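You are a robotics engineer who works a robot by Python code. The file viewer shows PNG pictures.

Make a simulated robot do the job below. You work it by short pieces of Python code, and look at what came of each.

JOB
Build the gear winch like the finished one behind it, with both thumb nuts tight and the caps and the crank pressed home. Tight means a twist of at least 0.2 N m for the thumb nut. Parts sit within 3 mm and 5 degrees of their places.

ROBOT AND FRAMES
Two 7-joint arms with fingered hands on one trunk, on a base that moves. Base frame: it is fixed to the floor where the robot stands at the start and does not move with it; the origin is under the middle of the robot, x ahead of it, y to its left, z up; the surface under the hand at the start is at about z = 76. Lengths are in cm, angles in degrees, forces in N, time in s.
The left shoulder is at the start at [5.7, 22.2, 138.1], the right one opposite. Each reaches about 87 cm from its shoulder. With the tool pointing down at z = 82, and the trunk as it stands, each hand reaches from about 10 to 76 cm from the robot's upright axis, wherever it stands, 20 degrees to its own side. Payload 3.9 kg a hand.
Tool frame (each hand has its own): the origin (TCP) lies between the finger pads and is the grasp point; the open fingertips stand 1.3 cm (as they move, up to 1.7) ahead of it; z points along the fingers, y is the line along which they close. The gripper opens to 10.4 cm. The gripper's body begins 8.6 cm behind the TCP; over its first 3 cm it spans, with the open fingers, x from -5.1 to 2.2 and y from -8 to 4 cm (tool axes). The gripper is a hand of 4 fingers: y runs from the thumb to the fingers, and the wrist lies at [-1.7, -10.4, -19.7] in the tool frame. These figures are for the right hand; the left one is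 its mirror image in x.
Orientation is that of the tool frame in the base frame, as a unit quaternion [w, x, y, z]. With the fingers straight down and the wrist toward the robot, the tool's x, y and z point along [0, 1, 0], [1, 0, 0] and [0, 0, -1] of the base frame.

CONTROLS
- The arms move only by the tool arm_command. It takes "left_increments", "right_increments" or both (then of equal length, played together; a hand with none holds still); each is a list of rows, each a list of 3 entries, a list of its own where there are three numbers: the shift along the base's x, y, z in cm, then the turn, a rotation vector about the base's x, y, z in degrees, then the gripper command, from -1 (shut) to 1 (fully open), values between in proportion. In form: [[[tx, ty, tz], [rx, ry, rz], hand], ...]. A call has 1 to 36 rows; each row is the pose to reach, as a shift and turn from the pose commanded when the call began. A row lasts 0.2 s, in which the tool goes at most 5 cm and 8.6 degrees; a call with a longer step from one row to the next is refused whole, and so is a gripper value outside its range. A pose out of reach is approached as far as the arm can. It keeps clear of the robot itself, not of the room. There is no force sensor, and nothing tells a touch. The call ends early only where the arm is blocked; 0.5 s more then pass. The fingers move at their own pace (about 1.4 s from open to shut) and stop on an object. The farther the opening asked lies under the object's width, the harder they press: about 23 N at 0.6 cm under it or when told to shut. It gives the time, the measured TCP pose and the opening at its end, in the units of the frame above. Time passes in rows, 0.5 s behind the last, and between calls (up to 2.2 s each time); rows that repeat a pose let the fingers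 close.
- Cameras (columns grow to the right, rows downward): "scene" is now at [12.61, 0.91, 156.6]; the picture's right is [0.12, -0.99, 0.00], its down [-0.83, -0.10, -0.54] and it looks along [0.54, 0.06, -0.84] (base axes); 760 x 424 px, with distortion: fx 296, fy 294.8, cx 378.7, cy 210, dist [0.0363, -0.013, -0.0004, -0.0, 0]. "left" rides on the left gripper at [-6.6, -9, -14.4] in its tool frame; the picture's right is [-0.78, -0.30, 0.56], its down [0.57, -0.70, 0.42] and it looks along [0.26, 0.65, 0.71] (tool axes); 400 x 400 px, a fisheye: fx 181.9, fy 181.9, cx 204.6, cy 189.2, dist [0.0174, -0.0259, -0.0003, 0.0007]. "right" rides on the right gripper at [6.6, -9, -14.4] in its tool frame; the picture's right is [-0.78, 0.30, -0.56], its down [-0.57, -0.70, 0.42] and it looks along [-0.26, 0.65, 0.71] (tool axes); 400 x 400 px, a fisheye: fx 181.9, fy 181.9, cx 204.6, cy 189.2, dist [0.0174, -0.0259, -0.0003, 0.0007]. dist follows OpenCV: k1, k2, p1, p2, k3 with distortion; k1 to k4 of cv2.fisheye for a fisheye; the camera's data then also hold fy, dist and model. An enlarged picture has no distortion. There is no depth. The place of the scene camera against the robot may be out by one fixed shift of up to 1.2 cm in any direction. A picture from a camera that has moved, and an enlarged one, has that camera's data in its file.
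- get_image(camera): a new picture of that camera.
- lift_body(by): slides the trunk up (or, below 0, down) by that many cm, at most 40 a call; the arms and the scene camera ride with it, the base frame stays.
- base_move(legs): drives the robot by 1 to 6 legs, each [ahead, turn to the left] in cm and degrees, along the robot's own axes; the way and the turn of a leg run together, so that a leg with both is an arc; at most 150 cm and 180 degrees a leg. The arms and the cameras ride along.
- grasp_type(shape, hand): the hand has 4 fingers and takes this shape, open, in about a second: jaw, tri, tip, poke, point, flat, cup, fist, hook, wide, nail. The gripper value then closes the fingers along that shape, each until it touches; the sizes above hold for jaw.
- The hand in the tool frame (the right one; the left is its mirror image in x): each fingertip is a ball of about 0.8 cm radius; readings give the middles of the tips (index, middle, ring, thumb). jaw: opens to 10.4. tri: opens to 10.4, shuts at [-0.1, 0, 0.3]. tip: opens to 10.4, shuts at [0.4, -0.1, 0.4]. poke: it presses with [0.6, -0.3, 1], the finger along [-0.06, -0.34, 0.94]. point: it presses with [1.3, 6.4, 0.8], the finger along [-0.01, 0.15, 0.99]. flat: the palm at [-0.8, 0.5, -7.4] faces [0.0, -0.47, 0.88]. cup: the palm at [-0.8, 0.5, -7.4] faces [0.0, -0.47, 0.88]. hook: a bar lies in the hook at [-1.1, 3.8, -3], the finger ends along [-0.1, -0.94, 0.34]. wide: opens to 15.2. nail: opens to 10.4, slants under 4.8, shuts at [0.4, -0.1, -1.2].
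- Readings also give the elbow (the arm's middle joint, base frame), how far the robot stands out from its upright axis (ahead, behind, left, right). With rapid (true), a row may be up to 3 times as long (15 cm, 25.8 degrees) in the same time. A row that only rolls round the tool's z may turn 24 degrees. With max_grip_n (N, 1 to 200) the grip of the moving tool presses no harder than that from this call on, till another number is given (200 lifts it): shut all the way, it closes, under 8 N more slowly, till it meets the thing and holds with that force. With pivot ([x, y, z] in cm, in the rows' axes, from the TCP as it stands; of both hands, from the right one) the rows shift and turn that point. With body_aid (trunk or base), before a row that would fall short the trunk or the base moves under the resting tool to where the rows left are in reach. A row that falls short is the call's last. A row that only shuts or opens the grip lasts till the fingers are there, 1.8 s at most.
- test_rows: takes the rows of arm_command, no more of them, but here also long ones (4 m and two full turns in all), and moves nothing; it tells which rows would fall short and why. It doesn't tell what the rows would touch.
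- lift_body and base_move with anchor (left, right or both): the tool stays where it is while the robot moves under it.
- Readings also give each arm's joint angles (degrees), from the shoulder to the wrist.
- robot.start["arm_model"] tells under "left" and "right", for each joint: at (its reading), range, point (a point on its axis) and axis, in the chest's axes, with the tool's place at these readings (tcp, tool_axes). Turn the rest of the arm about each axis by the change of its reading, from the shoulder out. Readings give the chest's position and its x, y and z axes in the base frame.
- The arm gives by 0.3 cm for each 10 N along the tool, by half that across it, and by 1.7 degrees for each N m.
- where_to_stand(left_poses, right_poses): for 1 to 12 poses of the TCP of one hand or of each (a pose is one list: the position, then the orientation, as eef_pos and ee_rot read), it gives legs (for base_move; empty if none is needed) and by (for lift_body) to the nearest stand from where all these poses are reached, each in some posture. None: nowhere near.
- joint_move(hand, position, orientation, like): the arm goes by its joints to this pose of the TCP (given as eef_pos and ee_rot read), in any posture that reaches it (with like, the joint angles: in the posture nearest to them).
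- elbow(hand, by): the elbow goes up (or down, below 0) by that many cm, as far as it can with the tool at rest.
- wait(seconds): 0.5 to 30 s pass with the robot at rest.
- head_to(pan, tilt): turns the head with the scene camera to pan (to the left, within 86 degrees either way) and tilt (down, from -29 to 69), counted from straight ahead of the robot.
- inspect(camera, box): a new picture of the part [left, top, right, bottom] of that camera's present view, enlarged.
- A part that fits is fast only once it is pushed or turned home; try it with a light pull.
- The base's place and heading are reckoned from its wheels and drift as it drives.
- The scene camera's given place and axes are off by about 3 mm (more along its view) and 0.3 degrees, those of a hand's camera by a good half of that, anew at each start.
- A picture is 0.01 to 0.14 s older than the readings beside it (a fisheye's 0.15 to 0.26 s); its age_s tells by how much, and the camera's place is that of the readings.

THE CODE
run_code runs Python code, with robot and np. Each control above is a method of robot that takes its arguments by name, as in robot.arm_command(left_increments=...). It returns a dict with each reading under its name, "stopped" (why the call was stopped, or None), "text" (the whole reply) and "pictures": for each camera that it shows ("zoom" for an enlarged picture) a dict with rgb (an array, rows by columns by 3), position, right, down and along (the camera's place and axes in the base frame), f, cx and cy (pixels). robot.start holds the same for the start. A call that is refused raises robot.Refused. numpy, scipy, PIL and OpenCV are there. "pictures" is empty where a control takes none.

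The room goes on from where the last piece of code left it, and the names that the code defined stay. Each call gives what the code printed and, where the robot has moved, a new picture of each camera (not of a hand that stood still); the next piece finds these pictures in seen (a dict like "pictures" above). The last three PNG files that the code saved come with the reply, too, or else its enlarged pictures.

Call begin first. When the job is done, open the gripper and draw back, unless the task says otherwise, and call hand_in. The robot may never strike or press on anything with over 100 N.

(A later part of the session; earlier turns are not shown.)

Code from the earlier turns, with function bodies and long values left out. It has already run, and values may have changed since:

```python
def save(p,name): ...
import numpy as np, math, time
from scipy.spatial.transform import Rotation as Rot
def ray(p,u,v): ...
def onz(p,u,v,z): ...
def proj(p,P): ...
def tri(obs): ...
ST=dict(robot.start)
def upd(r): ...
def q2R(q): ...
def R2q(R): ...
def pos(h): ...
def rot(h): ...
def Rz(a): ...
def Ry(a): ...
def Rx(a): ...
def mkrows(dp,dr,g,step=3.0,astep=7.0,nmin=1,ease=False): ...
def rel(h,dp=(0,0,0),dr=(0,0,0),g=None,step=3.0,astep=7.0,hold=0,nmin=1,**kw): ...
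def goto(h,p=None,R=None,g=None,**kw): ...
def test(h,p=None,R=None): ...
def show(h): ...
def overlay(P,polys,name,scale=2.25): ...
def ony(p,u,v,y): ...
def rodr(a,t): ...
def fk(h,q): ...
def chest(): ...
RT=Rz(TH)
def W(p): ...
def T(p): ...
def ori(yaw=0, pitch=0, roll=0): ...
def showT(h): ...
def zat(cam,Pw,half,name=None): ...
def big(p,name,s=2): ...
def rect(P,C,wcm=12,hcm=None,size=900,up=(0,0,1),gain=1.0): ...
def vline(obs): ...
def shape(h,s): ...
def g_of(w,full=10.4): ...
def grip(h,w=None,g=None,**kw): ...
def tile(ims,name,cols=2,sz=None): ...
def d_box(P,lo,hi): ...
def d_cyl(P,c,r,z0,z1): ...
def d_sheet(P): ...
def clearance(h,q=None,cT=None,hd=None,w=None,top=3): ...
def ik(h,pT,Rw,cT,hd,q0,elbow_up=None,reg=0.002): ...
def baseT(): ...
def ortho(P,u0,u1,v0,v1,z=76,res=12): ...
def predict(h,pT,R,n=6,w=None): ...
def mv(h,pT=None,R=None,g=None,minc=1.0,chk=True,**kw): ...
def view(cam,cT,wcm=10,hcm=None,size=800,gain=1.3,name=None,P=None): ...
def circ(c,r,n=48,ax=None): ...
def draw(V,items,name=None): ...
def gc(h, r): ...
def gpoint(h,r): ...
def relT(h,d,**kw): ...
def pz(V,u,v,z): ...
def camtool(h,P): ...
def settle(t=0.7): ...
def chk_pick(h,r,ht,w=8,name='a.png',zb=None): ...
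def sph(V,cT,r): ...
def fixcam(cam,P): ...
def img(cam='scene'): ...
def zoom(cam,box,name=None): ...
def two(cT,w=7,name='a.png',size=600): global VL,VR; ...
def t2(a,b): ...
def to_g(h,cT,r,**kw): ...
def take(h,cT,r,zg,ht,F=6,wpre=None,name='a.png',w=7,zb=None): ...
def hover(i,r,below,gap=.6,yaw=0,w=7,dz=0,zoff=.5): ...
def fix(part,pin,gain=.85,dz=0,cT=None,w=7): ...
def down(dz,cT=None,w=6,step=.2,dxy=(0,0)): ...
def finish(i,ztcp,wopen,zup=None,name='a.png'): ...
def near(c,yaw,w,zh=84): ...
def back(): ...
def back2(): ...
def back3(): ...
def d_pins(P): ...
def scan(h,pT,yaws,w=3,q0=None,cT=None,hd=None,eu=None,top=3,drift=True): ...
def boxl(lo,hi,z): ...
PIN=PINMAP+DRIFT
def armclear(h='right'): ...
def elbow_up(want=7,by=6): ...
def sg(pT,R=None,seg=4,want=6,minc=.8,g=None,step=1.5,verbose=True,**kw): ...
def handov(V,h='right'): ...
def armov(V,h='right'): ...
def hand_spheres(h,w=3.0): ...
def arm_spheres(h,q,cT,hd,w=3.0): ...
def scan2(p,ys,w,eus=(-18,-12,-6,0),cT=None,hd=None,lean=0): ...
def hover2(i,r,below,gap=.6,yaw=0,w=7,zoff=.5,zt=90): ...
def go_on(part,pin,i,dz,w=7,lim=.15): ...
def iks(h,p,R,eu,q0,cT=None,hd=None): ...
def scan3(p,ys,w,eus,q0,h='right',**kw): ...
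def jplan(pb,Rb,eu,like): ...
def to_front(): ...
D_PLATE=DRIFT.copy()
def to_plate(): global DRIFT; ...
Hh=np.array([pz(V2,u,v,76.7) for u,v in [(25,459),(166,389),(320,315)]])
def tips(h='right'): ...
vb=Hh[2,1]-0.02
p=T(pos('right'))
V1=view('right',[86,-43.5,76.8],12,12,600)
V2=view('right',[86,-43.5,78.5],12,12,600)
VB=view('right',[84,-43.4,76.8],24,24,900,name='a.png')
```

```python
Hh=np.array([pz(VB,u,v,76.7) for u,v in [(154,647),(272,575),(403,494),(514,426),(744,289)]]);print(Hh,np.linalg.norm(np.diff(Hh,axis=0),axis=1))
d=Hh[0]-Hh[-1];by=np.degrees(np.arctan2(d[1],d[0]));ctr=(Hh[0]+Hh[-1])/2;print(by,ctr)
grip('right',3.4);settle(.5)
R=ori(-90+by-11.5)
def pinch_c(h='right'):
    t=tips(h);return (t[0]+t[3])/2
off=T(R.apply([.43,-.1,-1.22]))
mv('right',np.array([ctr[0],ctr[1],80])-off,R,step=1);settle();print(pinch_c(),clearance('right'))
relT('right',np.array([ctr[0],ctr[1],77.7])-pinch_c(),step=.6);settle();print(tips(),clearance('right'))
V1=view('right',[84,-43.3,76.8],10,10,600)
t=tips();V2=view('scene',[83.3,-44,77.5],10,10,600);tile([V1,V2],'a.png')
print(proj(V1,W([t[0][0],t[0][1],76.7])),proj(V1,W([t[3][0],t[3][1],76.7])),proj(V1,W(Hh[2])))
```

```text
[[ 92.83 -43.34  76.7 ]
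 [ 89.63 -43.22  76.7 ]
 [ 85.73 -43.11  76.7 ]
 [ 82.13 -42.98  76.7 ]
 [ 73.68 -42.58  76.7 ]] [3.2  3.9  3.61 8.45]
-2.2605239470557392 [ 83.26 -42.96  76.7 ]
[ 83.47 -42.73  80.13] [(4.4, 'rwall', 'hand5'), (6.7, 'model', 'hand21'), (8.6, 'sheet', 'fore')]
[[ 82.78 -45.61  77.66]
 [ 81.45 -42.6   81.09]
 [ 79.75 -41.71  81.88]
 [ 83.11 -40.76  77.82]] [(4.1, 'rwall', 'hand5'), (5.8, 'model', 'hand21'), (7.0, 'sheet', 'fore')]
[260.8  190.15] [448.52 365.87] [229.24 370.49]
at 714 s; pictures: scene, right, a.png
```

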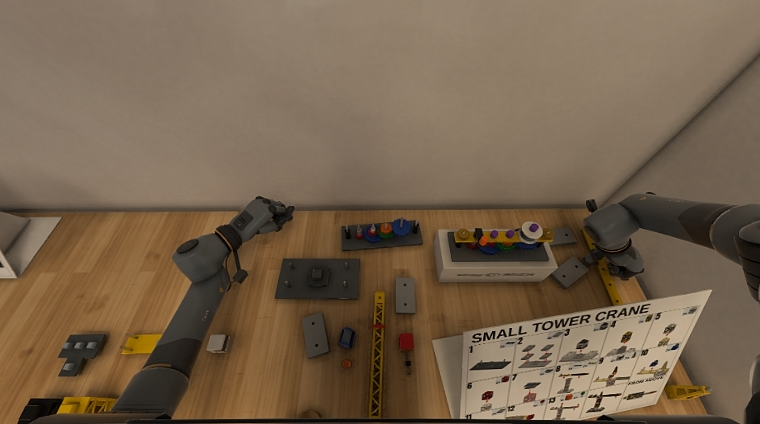

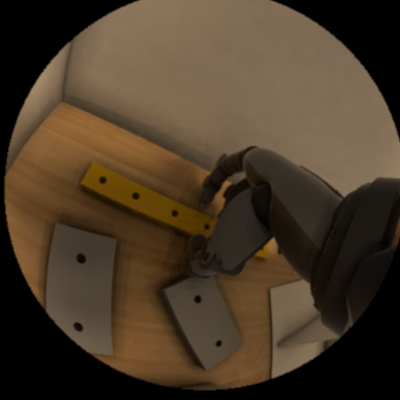

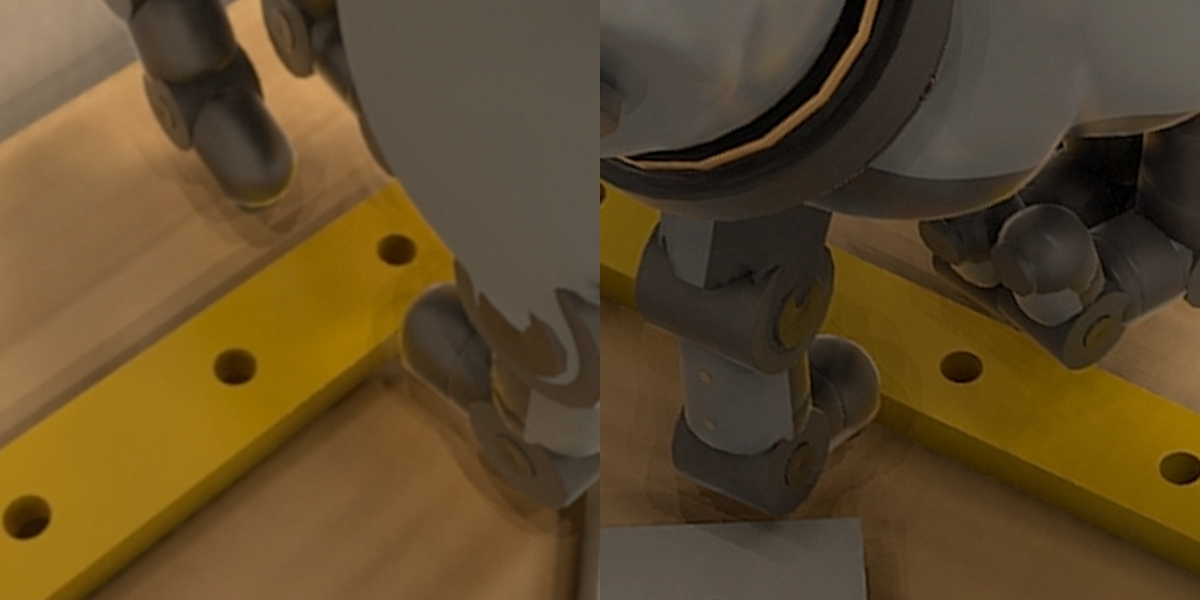

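```python
relT('right',[.25,.15,-.45],step=.25);settle();print(tips()[[0,3]],ST['right_fingertips'][0],ST['right_fingertips'][3])
for k in range(4):
    t=tips()
    if min(t[0][2],t[3][2])<76.88: break
    relT('right',[0,0,-.15],nmin=2);settle(.5);print(tips()[[0,3]].ravel(),ST['right_fingertips'][0],ST['right_fingertips'][3])
grip('right',g=-1,max_grip_n=6);settle();print(ST['right_opening'],tips()[[0,3]].ravel());showT('right')
V1=view('right',[84,-43.1,76.8],10,10,600)
for k in range(2):
    relT('right',[0,0,.8],step=.4);settle();print(ST['right_opening'],tips()[[0,3]].ravel())
V2=view('right',[84,-43.1,78.3],10,10,600);tile([V1,V2],'a.png')
view('scene',[84,-44.0,78],26,16,900,name='b.png');
```

```text
[[ 83.2  -45.51  77.31]
 [ 83.61 -40.56  77.46]] [0.91, 2.31, -1.22] [0.15, -2.6, -1.36]
[ 83.18 -45.5   77.25  83.43 -40.47  77.31] [0.91, 2.31, -1.22] [-0.03, -2.64, -1.26]
[ 83.32 -45.54  76.86  83.57 -40.51  76.92] [0.91, 2.31, -1.22] [-0.03, -2.64, -1.26]
1.8 [ 83.33 -44.6   77.03  83.26 -41.14  77.24]
right T [ 82.84 -42.96  75.9 ] ypr [-103.58   -0.11   -0.12] open 1.8 J [48.8, 57.1, -101.5, 39.6, -104.3, 52.3, -62.3] elbowT [ 62.94 -26.56 121.77] chestT [ 36.41  15.74 131.85]
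1.78 [ 83.47 -44.73  77.65  83.4  -41.06  77.73]
1.78 [ 83.37 -44.71  78.38  83.32 -41.05  78.48]
at 723 s; pictures: scene, right, a.png, b.png
```

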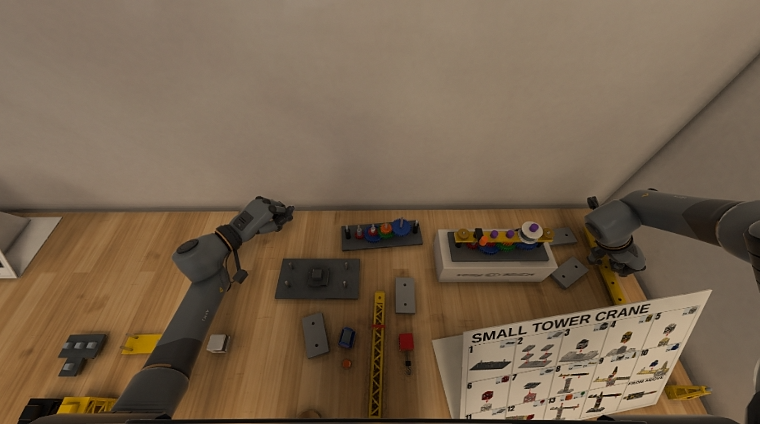

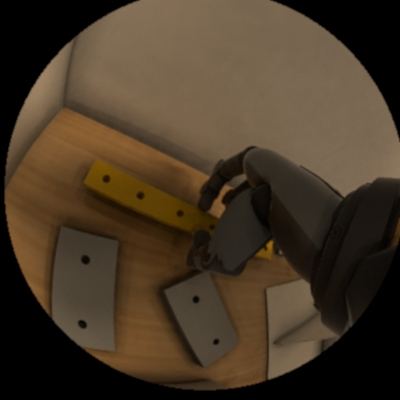

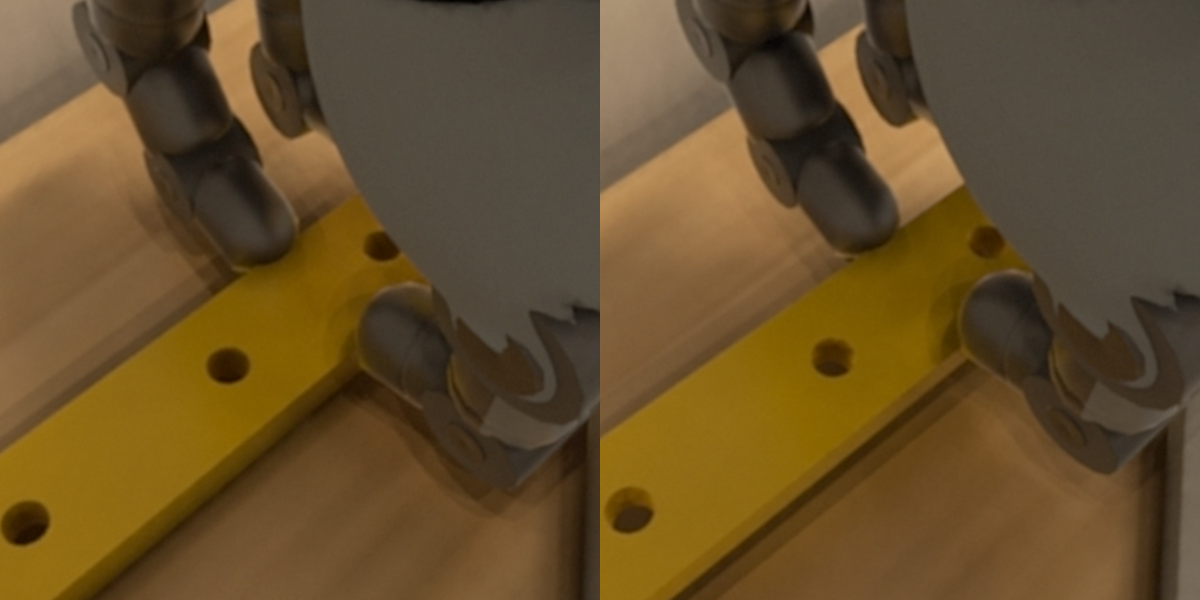

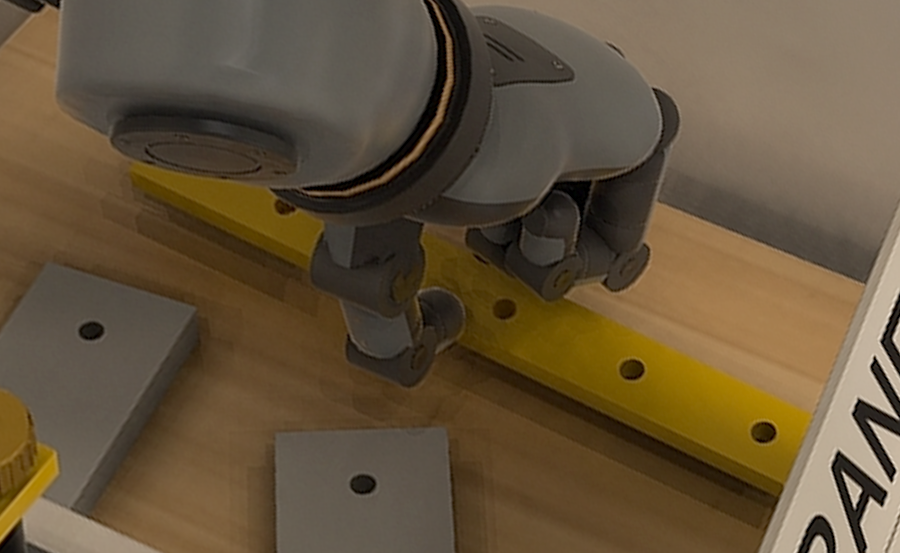

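```python
relT('right',[0,0,3],step=.6);settle(1.5);print(ST['right_opening'],tips()[[0,3]].ravel());showT('right')
VA=view('right',[88.5,-43.1,81.2],13,13,900,name='a.png')
VC=view('right',[74.5,-42.6,81.2],7,7,600,name='c.png')
VS=view('scene',[83,-43.6,81],26,16,1000,name='b.png');
```

```text
1.71 [ 83.5  -44.54  81.42  83.39 -40.93  81.57]
right T [ 82.95 -42.9   80.32] ypr [-103.7    -0.23   -0.12] open 1.71 J [54.1, 66.0, -102.8, 52.8, -106.6, 56.1, -58.9] elbowT [ 61.75 -29.05 126.31] chestT [ 36.43  15.72 131.85]
at 726 s; pictures: scene, right, a.png, c.png, b.png
```

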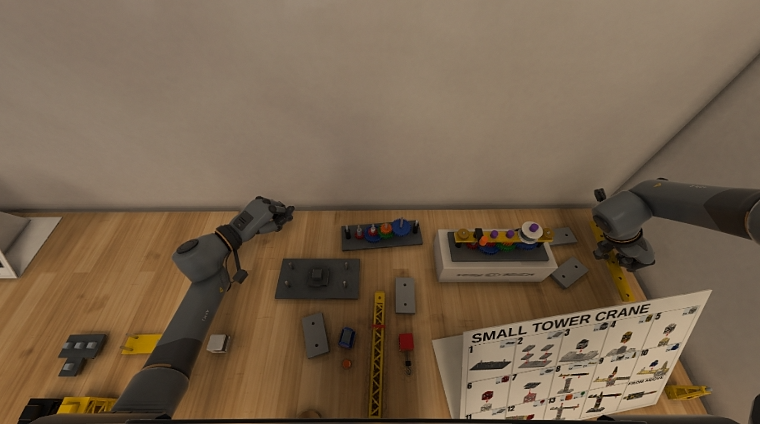

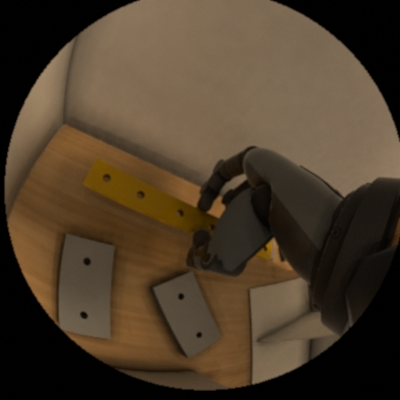

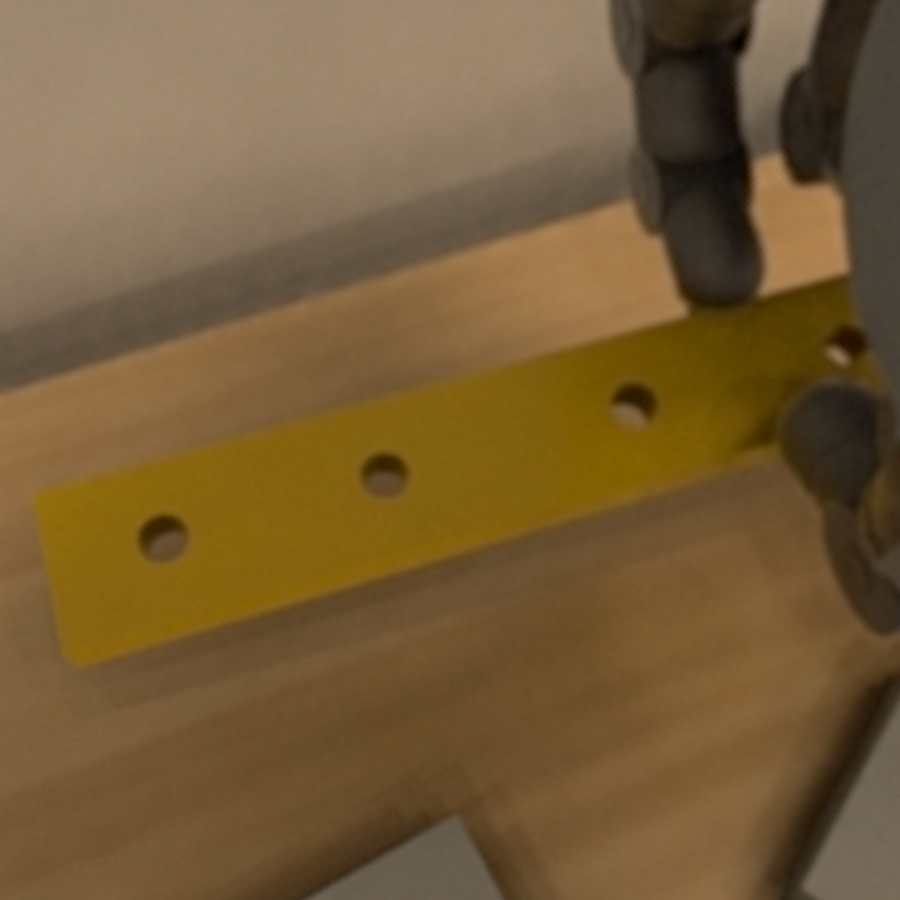

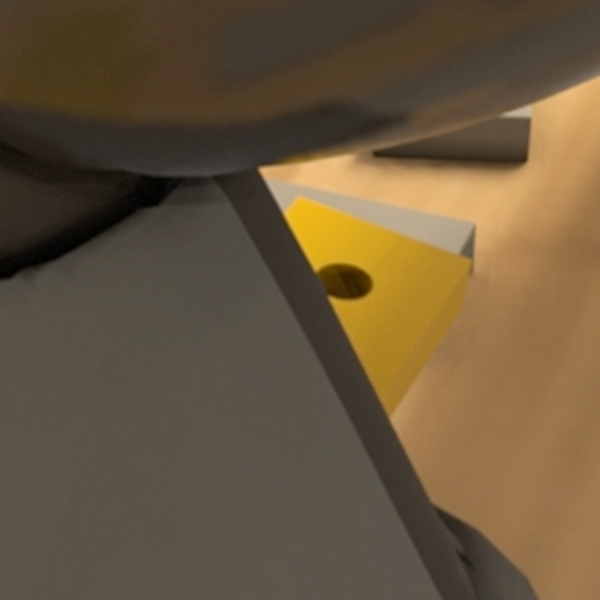

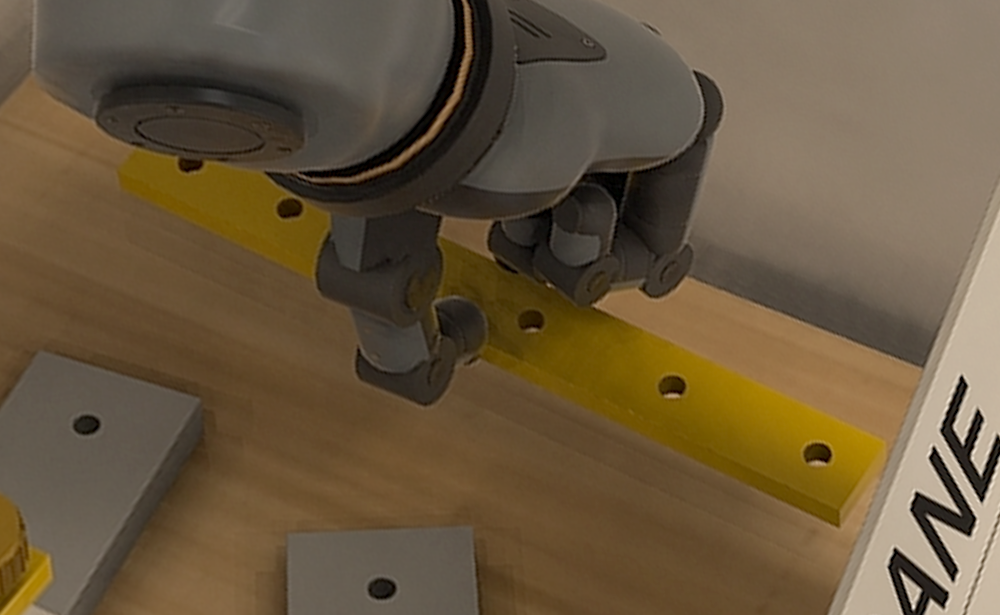

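```python
from scipy.optimize import least_squares
HX=np.array([9.62,6.40,2.47,-1.15,-5.38,-9.62])
def barpts(x,P): return Rot.from_euler('ZYX',x[3:6],degrees=True).apply(P)+x[:3]
def fitbar(obs,x0,free=True):
    def res(x):
        r=[]
        for V,P,px in obs:
            P=np.array(P,float)
            r+=list(np.ravel(proj(V,W(barpts(x,P))))-px)
        return r
    s=least_squares(res,x0);print('fit',np.round(s.x,2),'rms',np.sqrt(np.mean(s.fun**2)).round(2),np.round(s.fun));return s.x
hw=1.16;L=11.15
obs=[(VA,[HX[0],0,0],(163,538)),(VA,[HX[1],0,0],(384,474)),(VA,[HX[2],0,0],(633,405)),(VA,[HX[3],0,0],(845,345)),(VA,[L,-hw,0],(35,494)),(VA,[L,hw,-.8],(78,668)),
(VC,[HX[5],0,0],(346,281)),(VC,[-L,-hw,0],(300,197)),(VC,[-L,hw,0],(472,261))]
xb=fitbar(obs,[83.3,-42.8,81.2,-2,0,0])
ob2=[(VS,[HX[1],0,0],(289,207)),(VS,[HX[3],0,0],(531,320)),(VS,[HX[4],0,0],(672,386)),(VS,[HX[5],0,0],(818,454)),(VS,[-L,hw,0],(839,507)),(VS,[-L,hw,-.8],(838,526)),(VS,[-L,-hw,0],(885,441)),(VS,[L,hw,-.8],(121,187))]
fitbar(ob2,[83.3,-43.5,81.2,-2,0,0])
```

```text
fit [ 83.12 -42.84  80.95  -2.2   -1.34  -7.2 ] rms 3.05 [-2.  1.  0.  2.  2. -0.  2. -0. -2.  1.  2. -3. -6.  7.  5. -2. -0. -5.]
fit [ 84.27 -45.45  78.87  -0.01  -4.19  -6.69] rms 2.68 [ 0.  1. -1. -0. -3. -1. -6. -2.  5.  1.  4. -1. -1.  3.  2. -1.]
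at 726 s; pictures: none, as the robot has not moved
```

```python
def tool_view(h,pt,w,size=700,name=None):
    return view(h,T(pos(h)+rot(h).apply(pt)),w,w,size,name=name)
B_R=rot('right').inv()*RT*Rot.from_euler('ZYX',xb[3:6],degrees=True);B_p=rot('right').inv().apply(W(xb[:3])-pos('right'));print(B_p,B_R.as_euler('ZYX',degrees=True))
def bar_now(P): return T(pos('right')+rot('right').apply(B_p+B_R.apply(P)))
def bar_chk(name='a.png'):
    V=view('right',bar_now([5,0,0]),13,13,800)
    draw(V,[(bar_now([x,0,0]),(255,0,0)) for x in HX[:4]]+[(bar_now([L,-hw,0]),(255,0,0)),(bar_now([L,hw,-.8]),(255,0,0))],name);print(ST['right_opening'],ST['right_fingertips'][0],ST['right_fingertips'][3]);return V
robot.wait(seconds=8)
relT('right',[0,1.5,1],step=1);relT('right',[0,-1.5,-1],step=1);settle()
bar_chk();
```

```text
[ 0.15 -0.11 -0.63] [-11.5    1.41 172.55]
1.8 [0.88, 1.63, -1.06] [-0.04, -1.88, -1.4]
at 736 s; pictures: scene, a.png
```

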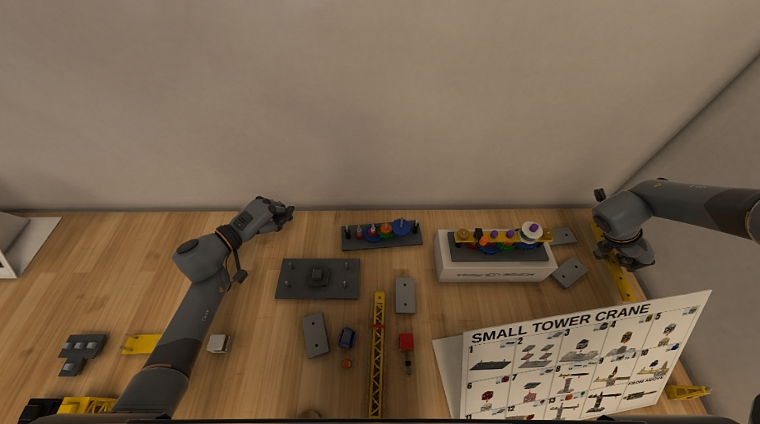

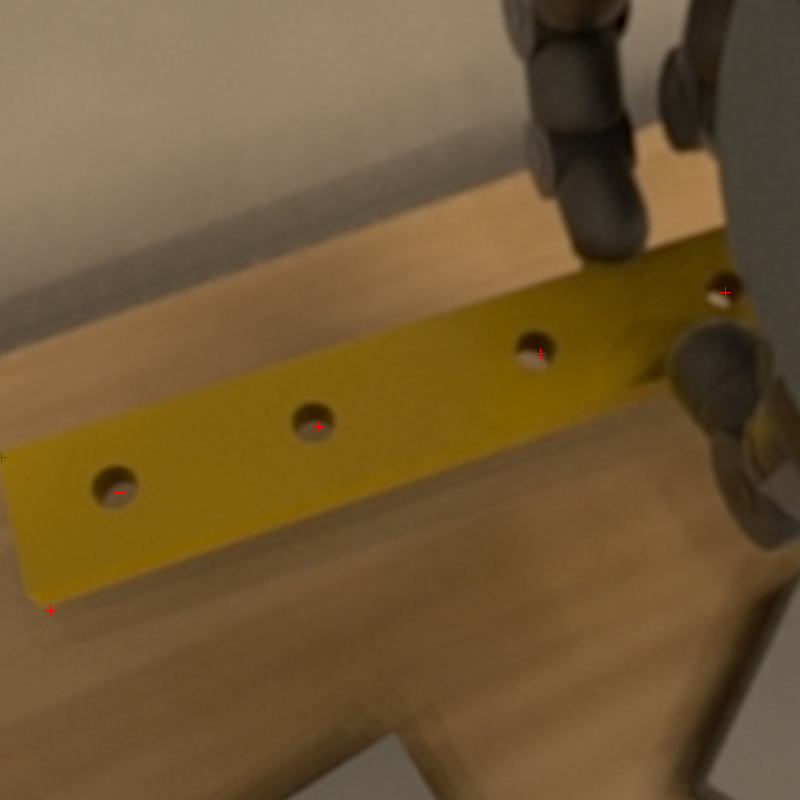

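```python
sg([85.5,-43,99.5],seg=7,step=1.2,astep=3);print(ST['right_opening'])
sg([86.5,-30,102],ori(-85),seg=7,step=1.4,astep=3);print(ST['right_opening'])
sg([87,-12,103],ori(-60),seg=9,step=1.4,astep=3);print(ST['right_opening'])
DRIFT=D_PLATE.copy()
sg([88,4,100],ori(-32),seg=9,step=1.4,astep=3);print(ST['right_opening'])
sg([91,14,93],ori(-7),seg=7,step=1.2,astep=3);settle();showT('right')
bar_chk();view('left',[92,15,88],26,20,900,name='b.png');
```

```text
arm-sheet [13.5, 17.5, 21.7] [(4.6, 'rwall', 'hand5'), (7.3, 'back', 'hand19'), (13.8, 'sheet', 'hand10')]
1.79
arm-sheet [22.4, 23.0] [(9.5, 'back', 'hand19'), (10.2, 'model', 'hand2'), (12.0, 'rwall', 'elbow')]
1.79
arm-sheet [23.1, 23.2] [(7.9, 'model', 'hand1'), (13.2, 'back', 'hand5'), (16.1, 'ped', 'hand0')]
1.73
arm-sheet [22.4, 21.6] [(9.0, 'model', 'hand1'), (10.8, 'back', 'hand5'), (13.4, 'ped', 'hand1')]
1.7
arm-sheet [20.8, 21.2] [(8.1, 'back', 'hand5'), (13.6, 'ped', 'hand1'), (14.0, 'model', 'hand11')]
right T [90.81 13.68 92.88] ypr [-6.88  0.16 -0.  ] open 1.7 J [82.1, 37.7, -97.9, 93.4, -134.8, 62.9, -81.0] elbowT [ 73.09 -14.36 131.54] chestT [ 36.55  15.71 131.76]
1.7 [0.75, 1.49, -1.02] [-0.04, -1.88, -1.4]
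at 755 s; pictures: scene, right, a.png, b.png
```

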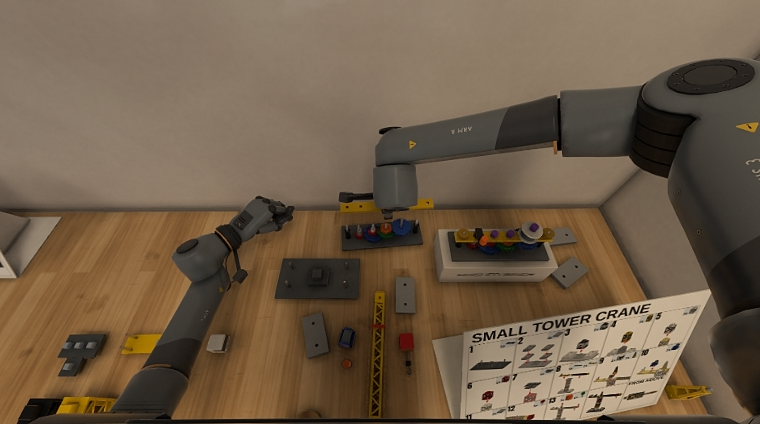

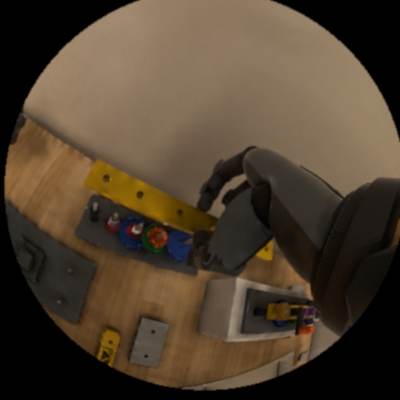

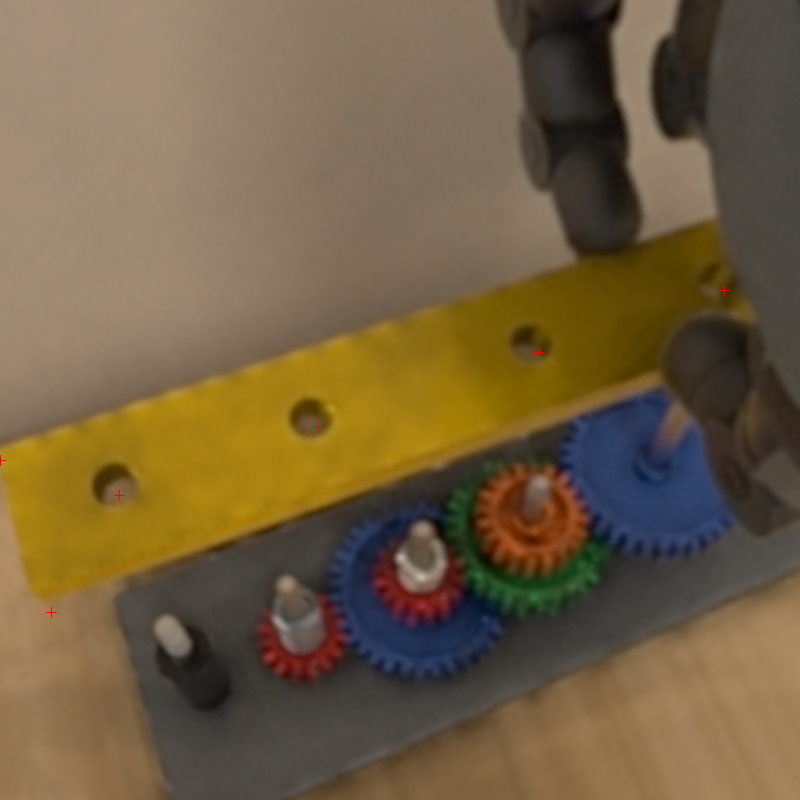

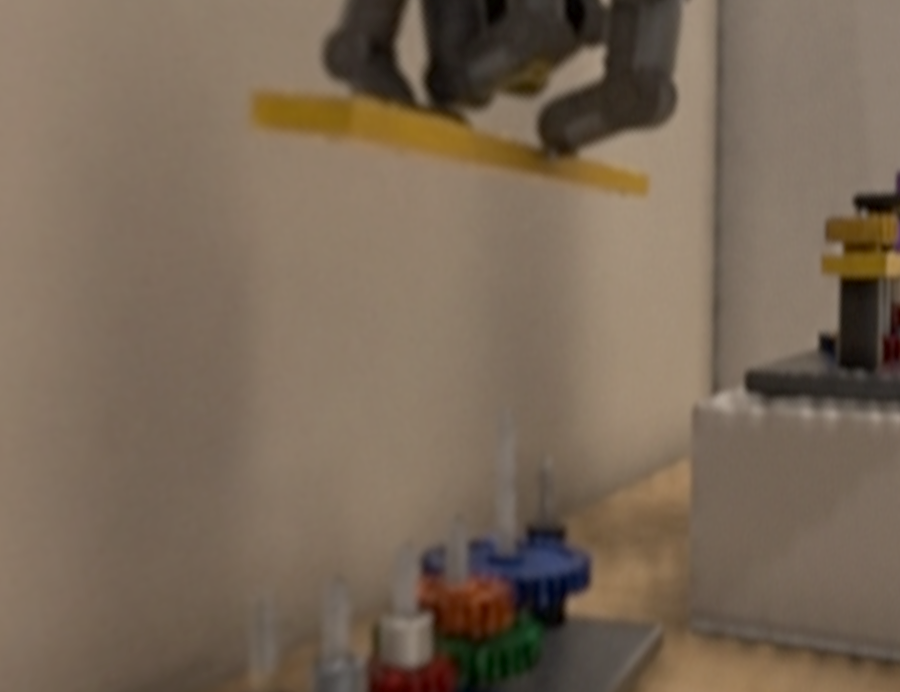

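```python
def bar_goto(cT,yaw=94.9,pitch=0,roll=0,**kw):
    Rb=RT*Rot.from_euler('ZYX',[yaw,pitch,roll],degrees=True);Rh=Rb*B_R.inv()
    p=np.array(cT,float)-T(Rh.apply(B_p));return p,Rh
PC=(PIN[0]+PIN[5])/2;print(PC)
p,Rh=bar_goto([PC[0],PC[1],88.0],roll=-1.0)
print(p,predict('right',p,Rh),test('right',W(p),Rh)[:100])
p2=p+[0,0,-6.5];print(predict('right',p2,Rh),test('right',W(p2),Rh)[:200])
sg(p,Rh,seg=6,step=.8,astep=2);settle();showT('right')
print(test('left',pos('left')+W([-1,-1,5]),rot('left'))[:80]);relT('left',[-1,-1,5],step=2);settle();showT('left')
VA=view('right',bar_now([5,0,-2]),15,15,1000,name='a.png')
VC=view('right',bar_now([-8.5,0,-2]),9,9,600,name='c.png')
VL=view('left',[92.3,16,85],19,13,1200,name='b.png');
```

```text
[92.32 15.   83.1 ]
[92.34 14.82 87.37] (((6.2, 'back', 'hand7'), 0.0), 0.0, array([  77.,   30.,  -98.,   77., -129.,   58.,  -91.])) every row is in reach
right fingertips at the last pose, as now bent (base frame): [[90.1, 31.4, 88.
(((6.2, 'back', 'hand7'), 0.0), 0.0, array([  71.,   23., -100.,   67., -133.,   53.,  -91.])) every row is in reach
right fingertips at the last pose, as now bent (base frame): [[90.1, 31.4, 81.8], [89.0, 29.6, 86.7], [89.0, 27.7, 87.5], [86.8, 30.4, 82.4]]
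arm-sheet [21.2] [(6.0, 'back', 'hand7'), (12.6, 'ped', 'hand10'), (14.7, 'model', 'hand11')]
right T [92.4  14.94 87.32] ypr [-6.6  -6.07 -2.43] open 1.7 J [77.2, 29.0, -98.1, 76.5, -128.2, 57.6, -91.7] elbowT [ 73.64 -11.03 127.82] chestT [ 36.55  15.71 131.76]
every row is in reach
left fingertips at the last pose, as now bent (base frame)
left T [91.67 38.55 91.48] ypr [-39.67  45.3    0.13] open 0.0 J [-6.2, 21.9, -1.7, 78.4, -60.5, 44.1, 73.1] elbowT [ 43.29  48.54 104.78] chestT [ 36.55  15.71 131.76]
at 759 s; pictures: scene, right, left, a.png, c.png, b.png
```

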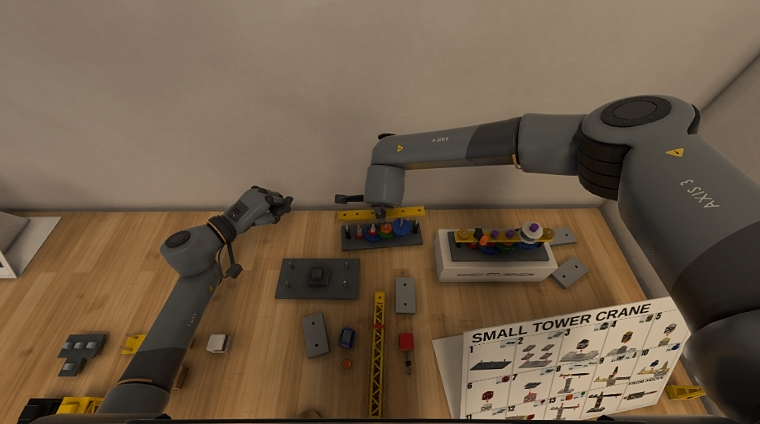

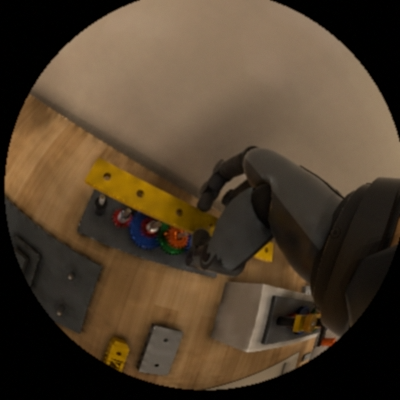

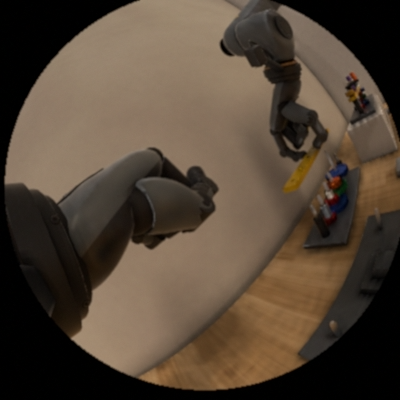

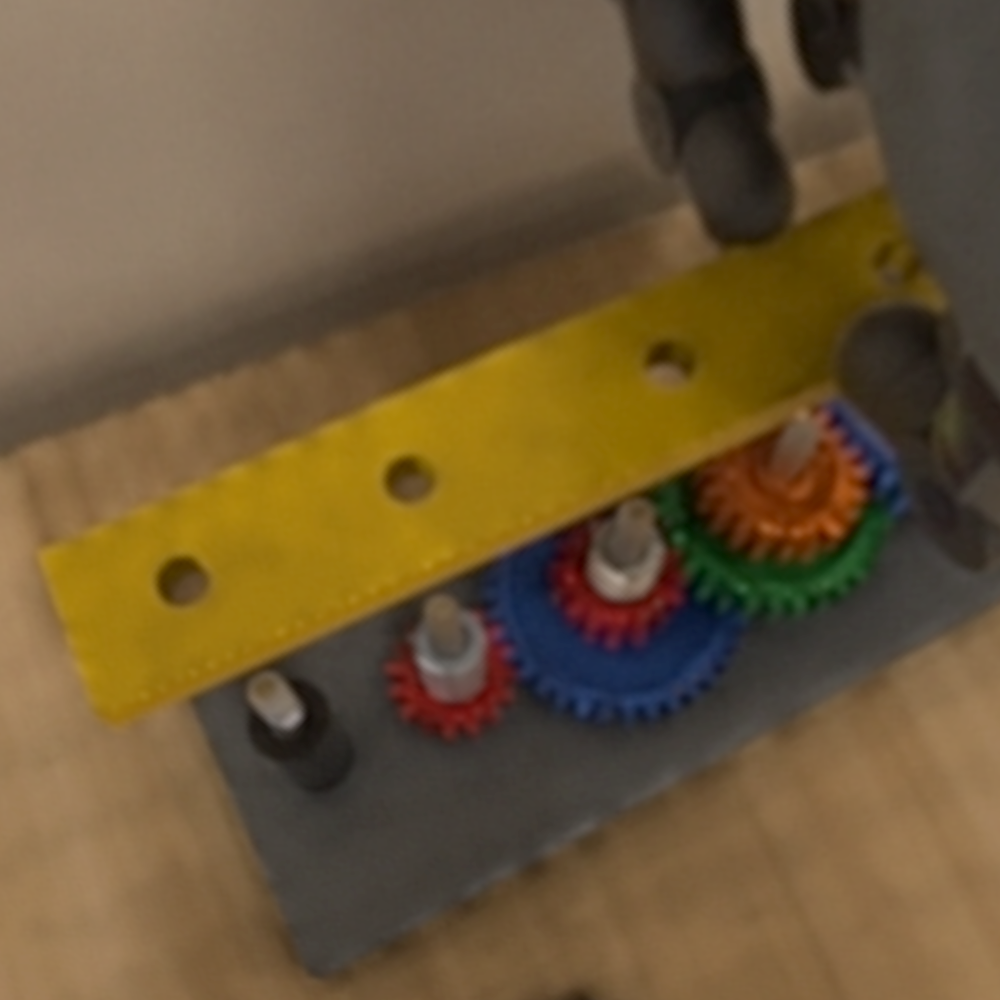

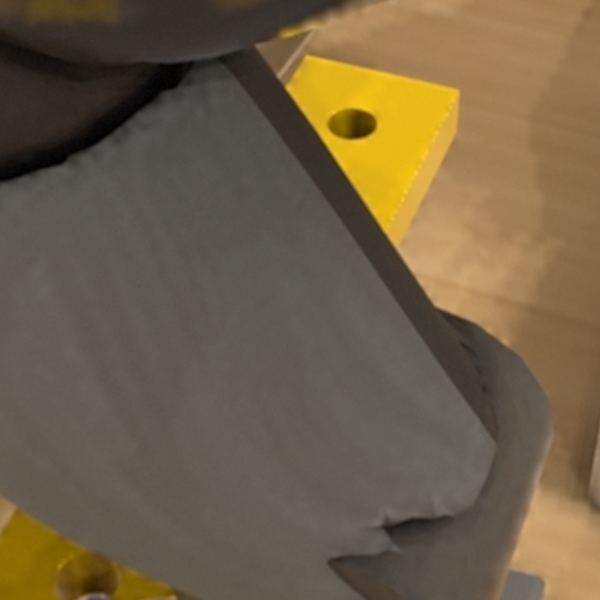

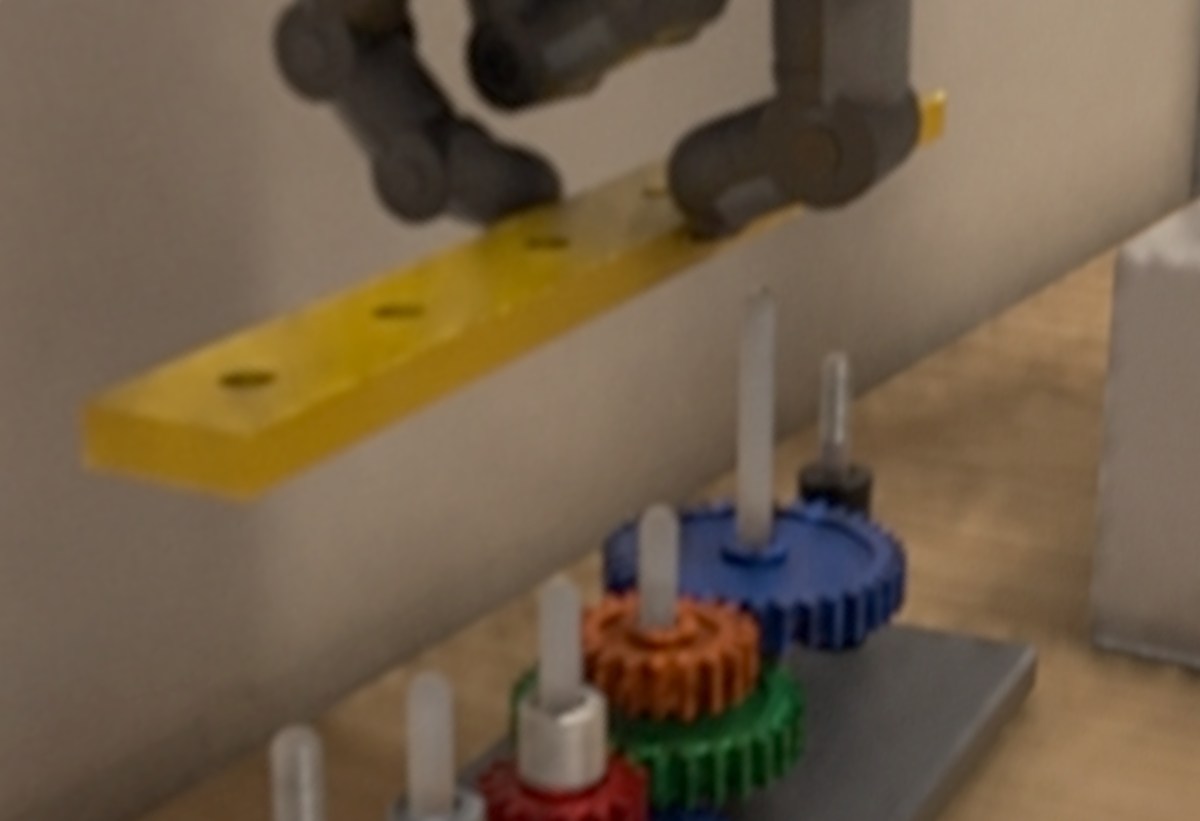

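```python
hw=1.18
obs=[(VA,[HX[0],0,0],(182,581)),(VA,[HX[1],0,0],(410,479)),(VA,[HX[2],0,0],(669,362)),(VA,[HX[3],0,0],(896,260)),(VA,[L,-hw,0],(39,551)),(VA,[L,hw,-.8],(117,724)),
(VC,[HX[5],0,0],(352,124)),(VC,[-L,-hw,0],(307,56)),(VC,[-L,hw,0],(459,89)),(VC,[-L,hw,-.8],(457,130)),
(VL,[HX[0],0,0],(247,379)),(VL,[HX[1],0,0],(399,312)),(VL,[HX[2],0,0],(545,242)),(VL,[L,-hw,0],(84,408)),(VL,[L,-hw,-.8],(86,465)),(VL,[L,hw,-.8],(249,498)),(VL,[L,hw,0],(248,436)),(VL,[-L,hw,0],(946,90)),(VL,[-L,hw,-.8],(943,134))]
xb=fitbar(obs,[92.3,15,88,95,0,0])
PZ=np.array([0,-.5,-.5,-.5,2.45,0])
obp=[(VA,[HX[0],0,0],(267,690)),(VA,[HX[1],0,-.5],(441,610)),(VA,[HX[2],0,-.5],(636,516)),(VA,[HX[3],0,-.5],(808,421)),
(VL,[HX[0],0,0],(296,733)),(VL,[HX[1],0,-.5],(430,676)),(VL,[HX[2],0,-.5],(560,580)),(VL,[HX[3],0,-.5],(659,507)),(VL,[HX[4],0,2.45],(760,289)),(VL,[HX[5],0,0],(837,353))]
def fitrow(obs,x0):
    def res(x):
        r=[]
        for V,P,px in obs: r+=list(np.ravel(proj(V,W(barpts(np.r_[x,0,0],np.array(P,float)))))-px)
        return r
    s=least_squares(res,x0);print('row',np.round(s.x,2),'rms',np.sqrt(np.mean(s.fun**2)).round(2),np.round(s.fun));return np.r_[s.x,0,0]
xp=fitrow(obp,[92.3,15,83.1,95])
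for i in (0,4,5): print(i,barpts(xb,[HX[i],0,-.8]),barpts(xp,[HX[i],0,PZ[i]]))
VS=view('scene',[92.6,9,85],14,11,1000,name='a.png');print(T(VS['position']))
```

```text
fit [92.41 15.08 88.06 92.96  1.93 -0.53] rms 3.56 [-4. -4. -7. -2. -6.  1. -7.  3.  0. -3. -1. -4. -2.  5.  5. -5.  1. -3. -0. -2.  2.  2. -2.  1.  0.  3.  5. -5.  9.  1.  4.  2.  1. -2. -0.  3.  1. -1.]
row [92.35 14.97 83.13 95.42] rms 3.02 [-3. -3. -2. -1. -1. -5. -3.  6.  6. -2.  2. -2.  1.  1.  0.  3. -1. -2. -0.  5.]
0 [91.92 24.66 86.93] [91.44 24.55 83.13]
4 [92.7   9.68 87.44] [92.86  9.62 85.58]
5 [92.92  5.45 87.58] [93.26  5.4  83.13]
[ 49.3   15.73 150.97]
at 759 s; pictures: a.png
```

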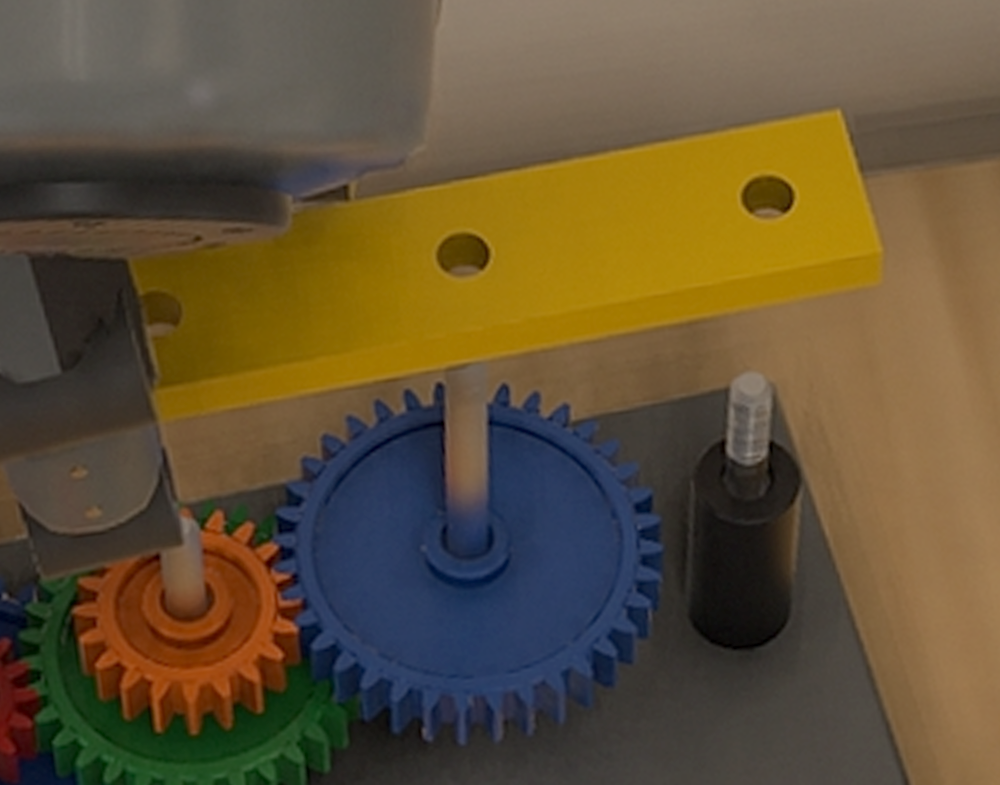

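```python
def set_bar(xb):
    global B_R,B_p
    B_R=rot('right').inv()*RT*Rot.from_euler('ZYX',xb[3:6],degrees=True);B_p=rot('right').inv().apply(W(xb[:3])-pos('right'))
set_bar(xb)
p,Rh=bar_goto([92.35,14.97,85.58+.8+.55],yaw=95.2)
mv('right',p,Rh,step=.3,astep=1);settle();showT('right')
def three():
    global VA,VL,VS,VC
    z=bar_now([0,0,0])[2]
    VA=view('right',bar_now([5.5,0,-1.5]),14,11,1000,name='a.png')
    VL=view('left',[92.3,16.5,z-1.7],17,11,1200,name='b.png')
    VS=view('scene',[92.7,8.5,z-1.5],11,8,1000,name='c.png')
three()
```

```text
right T [92.36 14.78 86.36] ypr [-3.98 -6.84 -0.46] open 1.7 J [75.8, 30.0, -98.2, 76.0, -128.2, 53.5, -93.8] elbowT [ 73.31 -11.78 127.34] chestT [ 36.56  15.71 131.76]
at 761 s; pictures: scene, right, a.png, b.png, c.png
```

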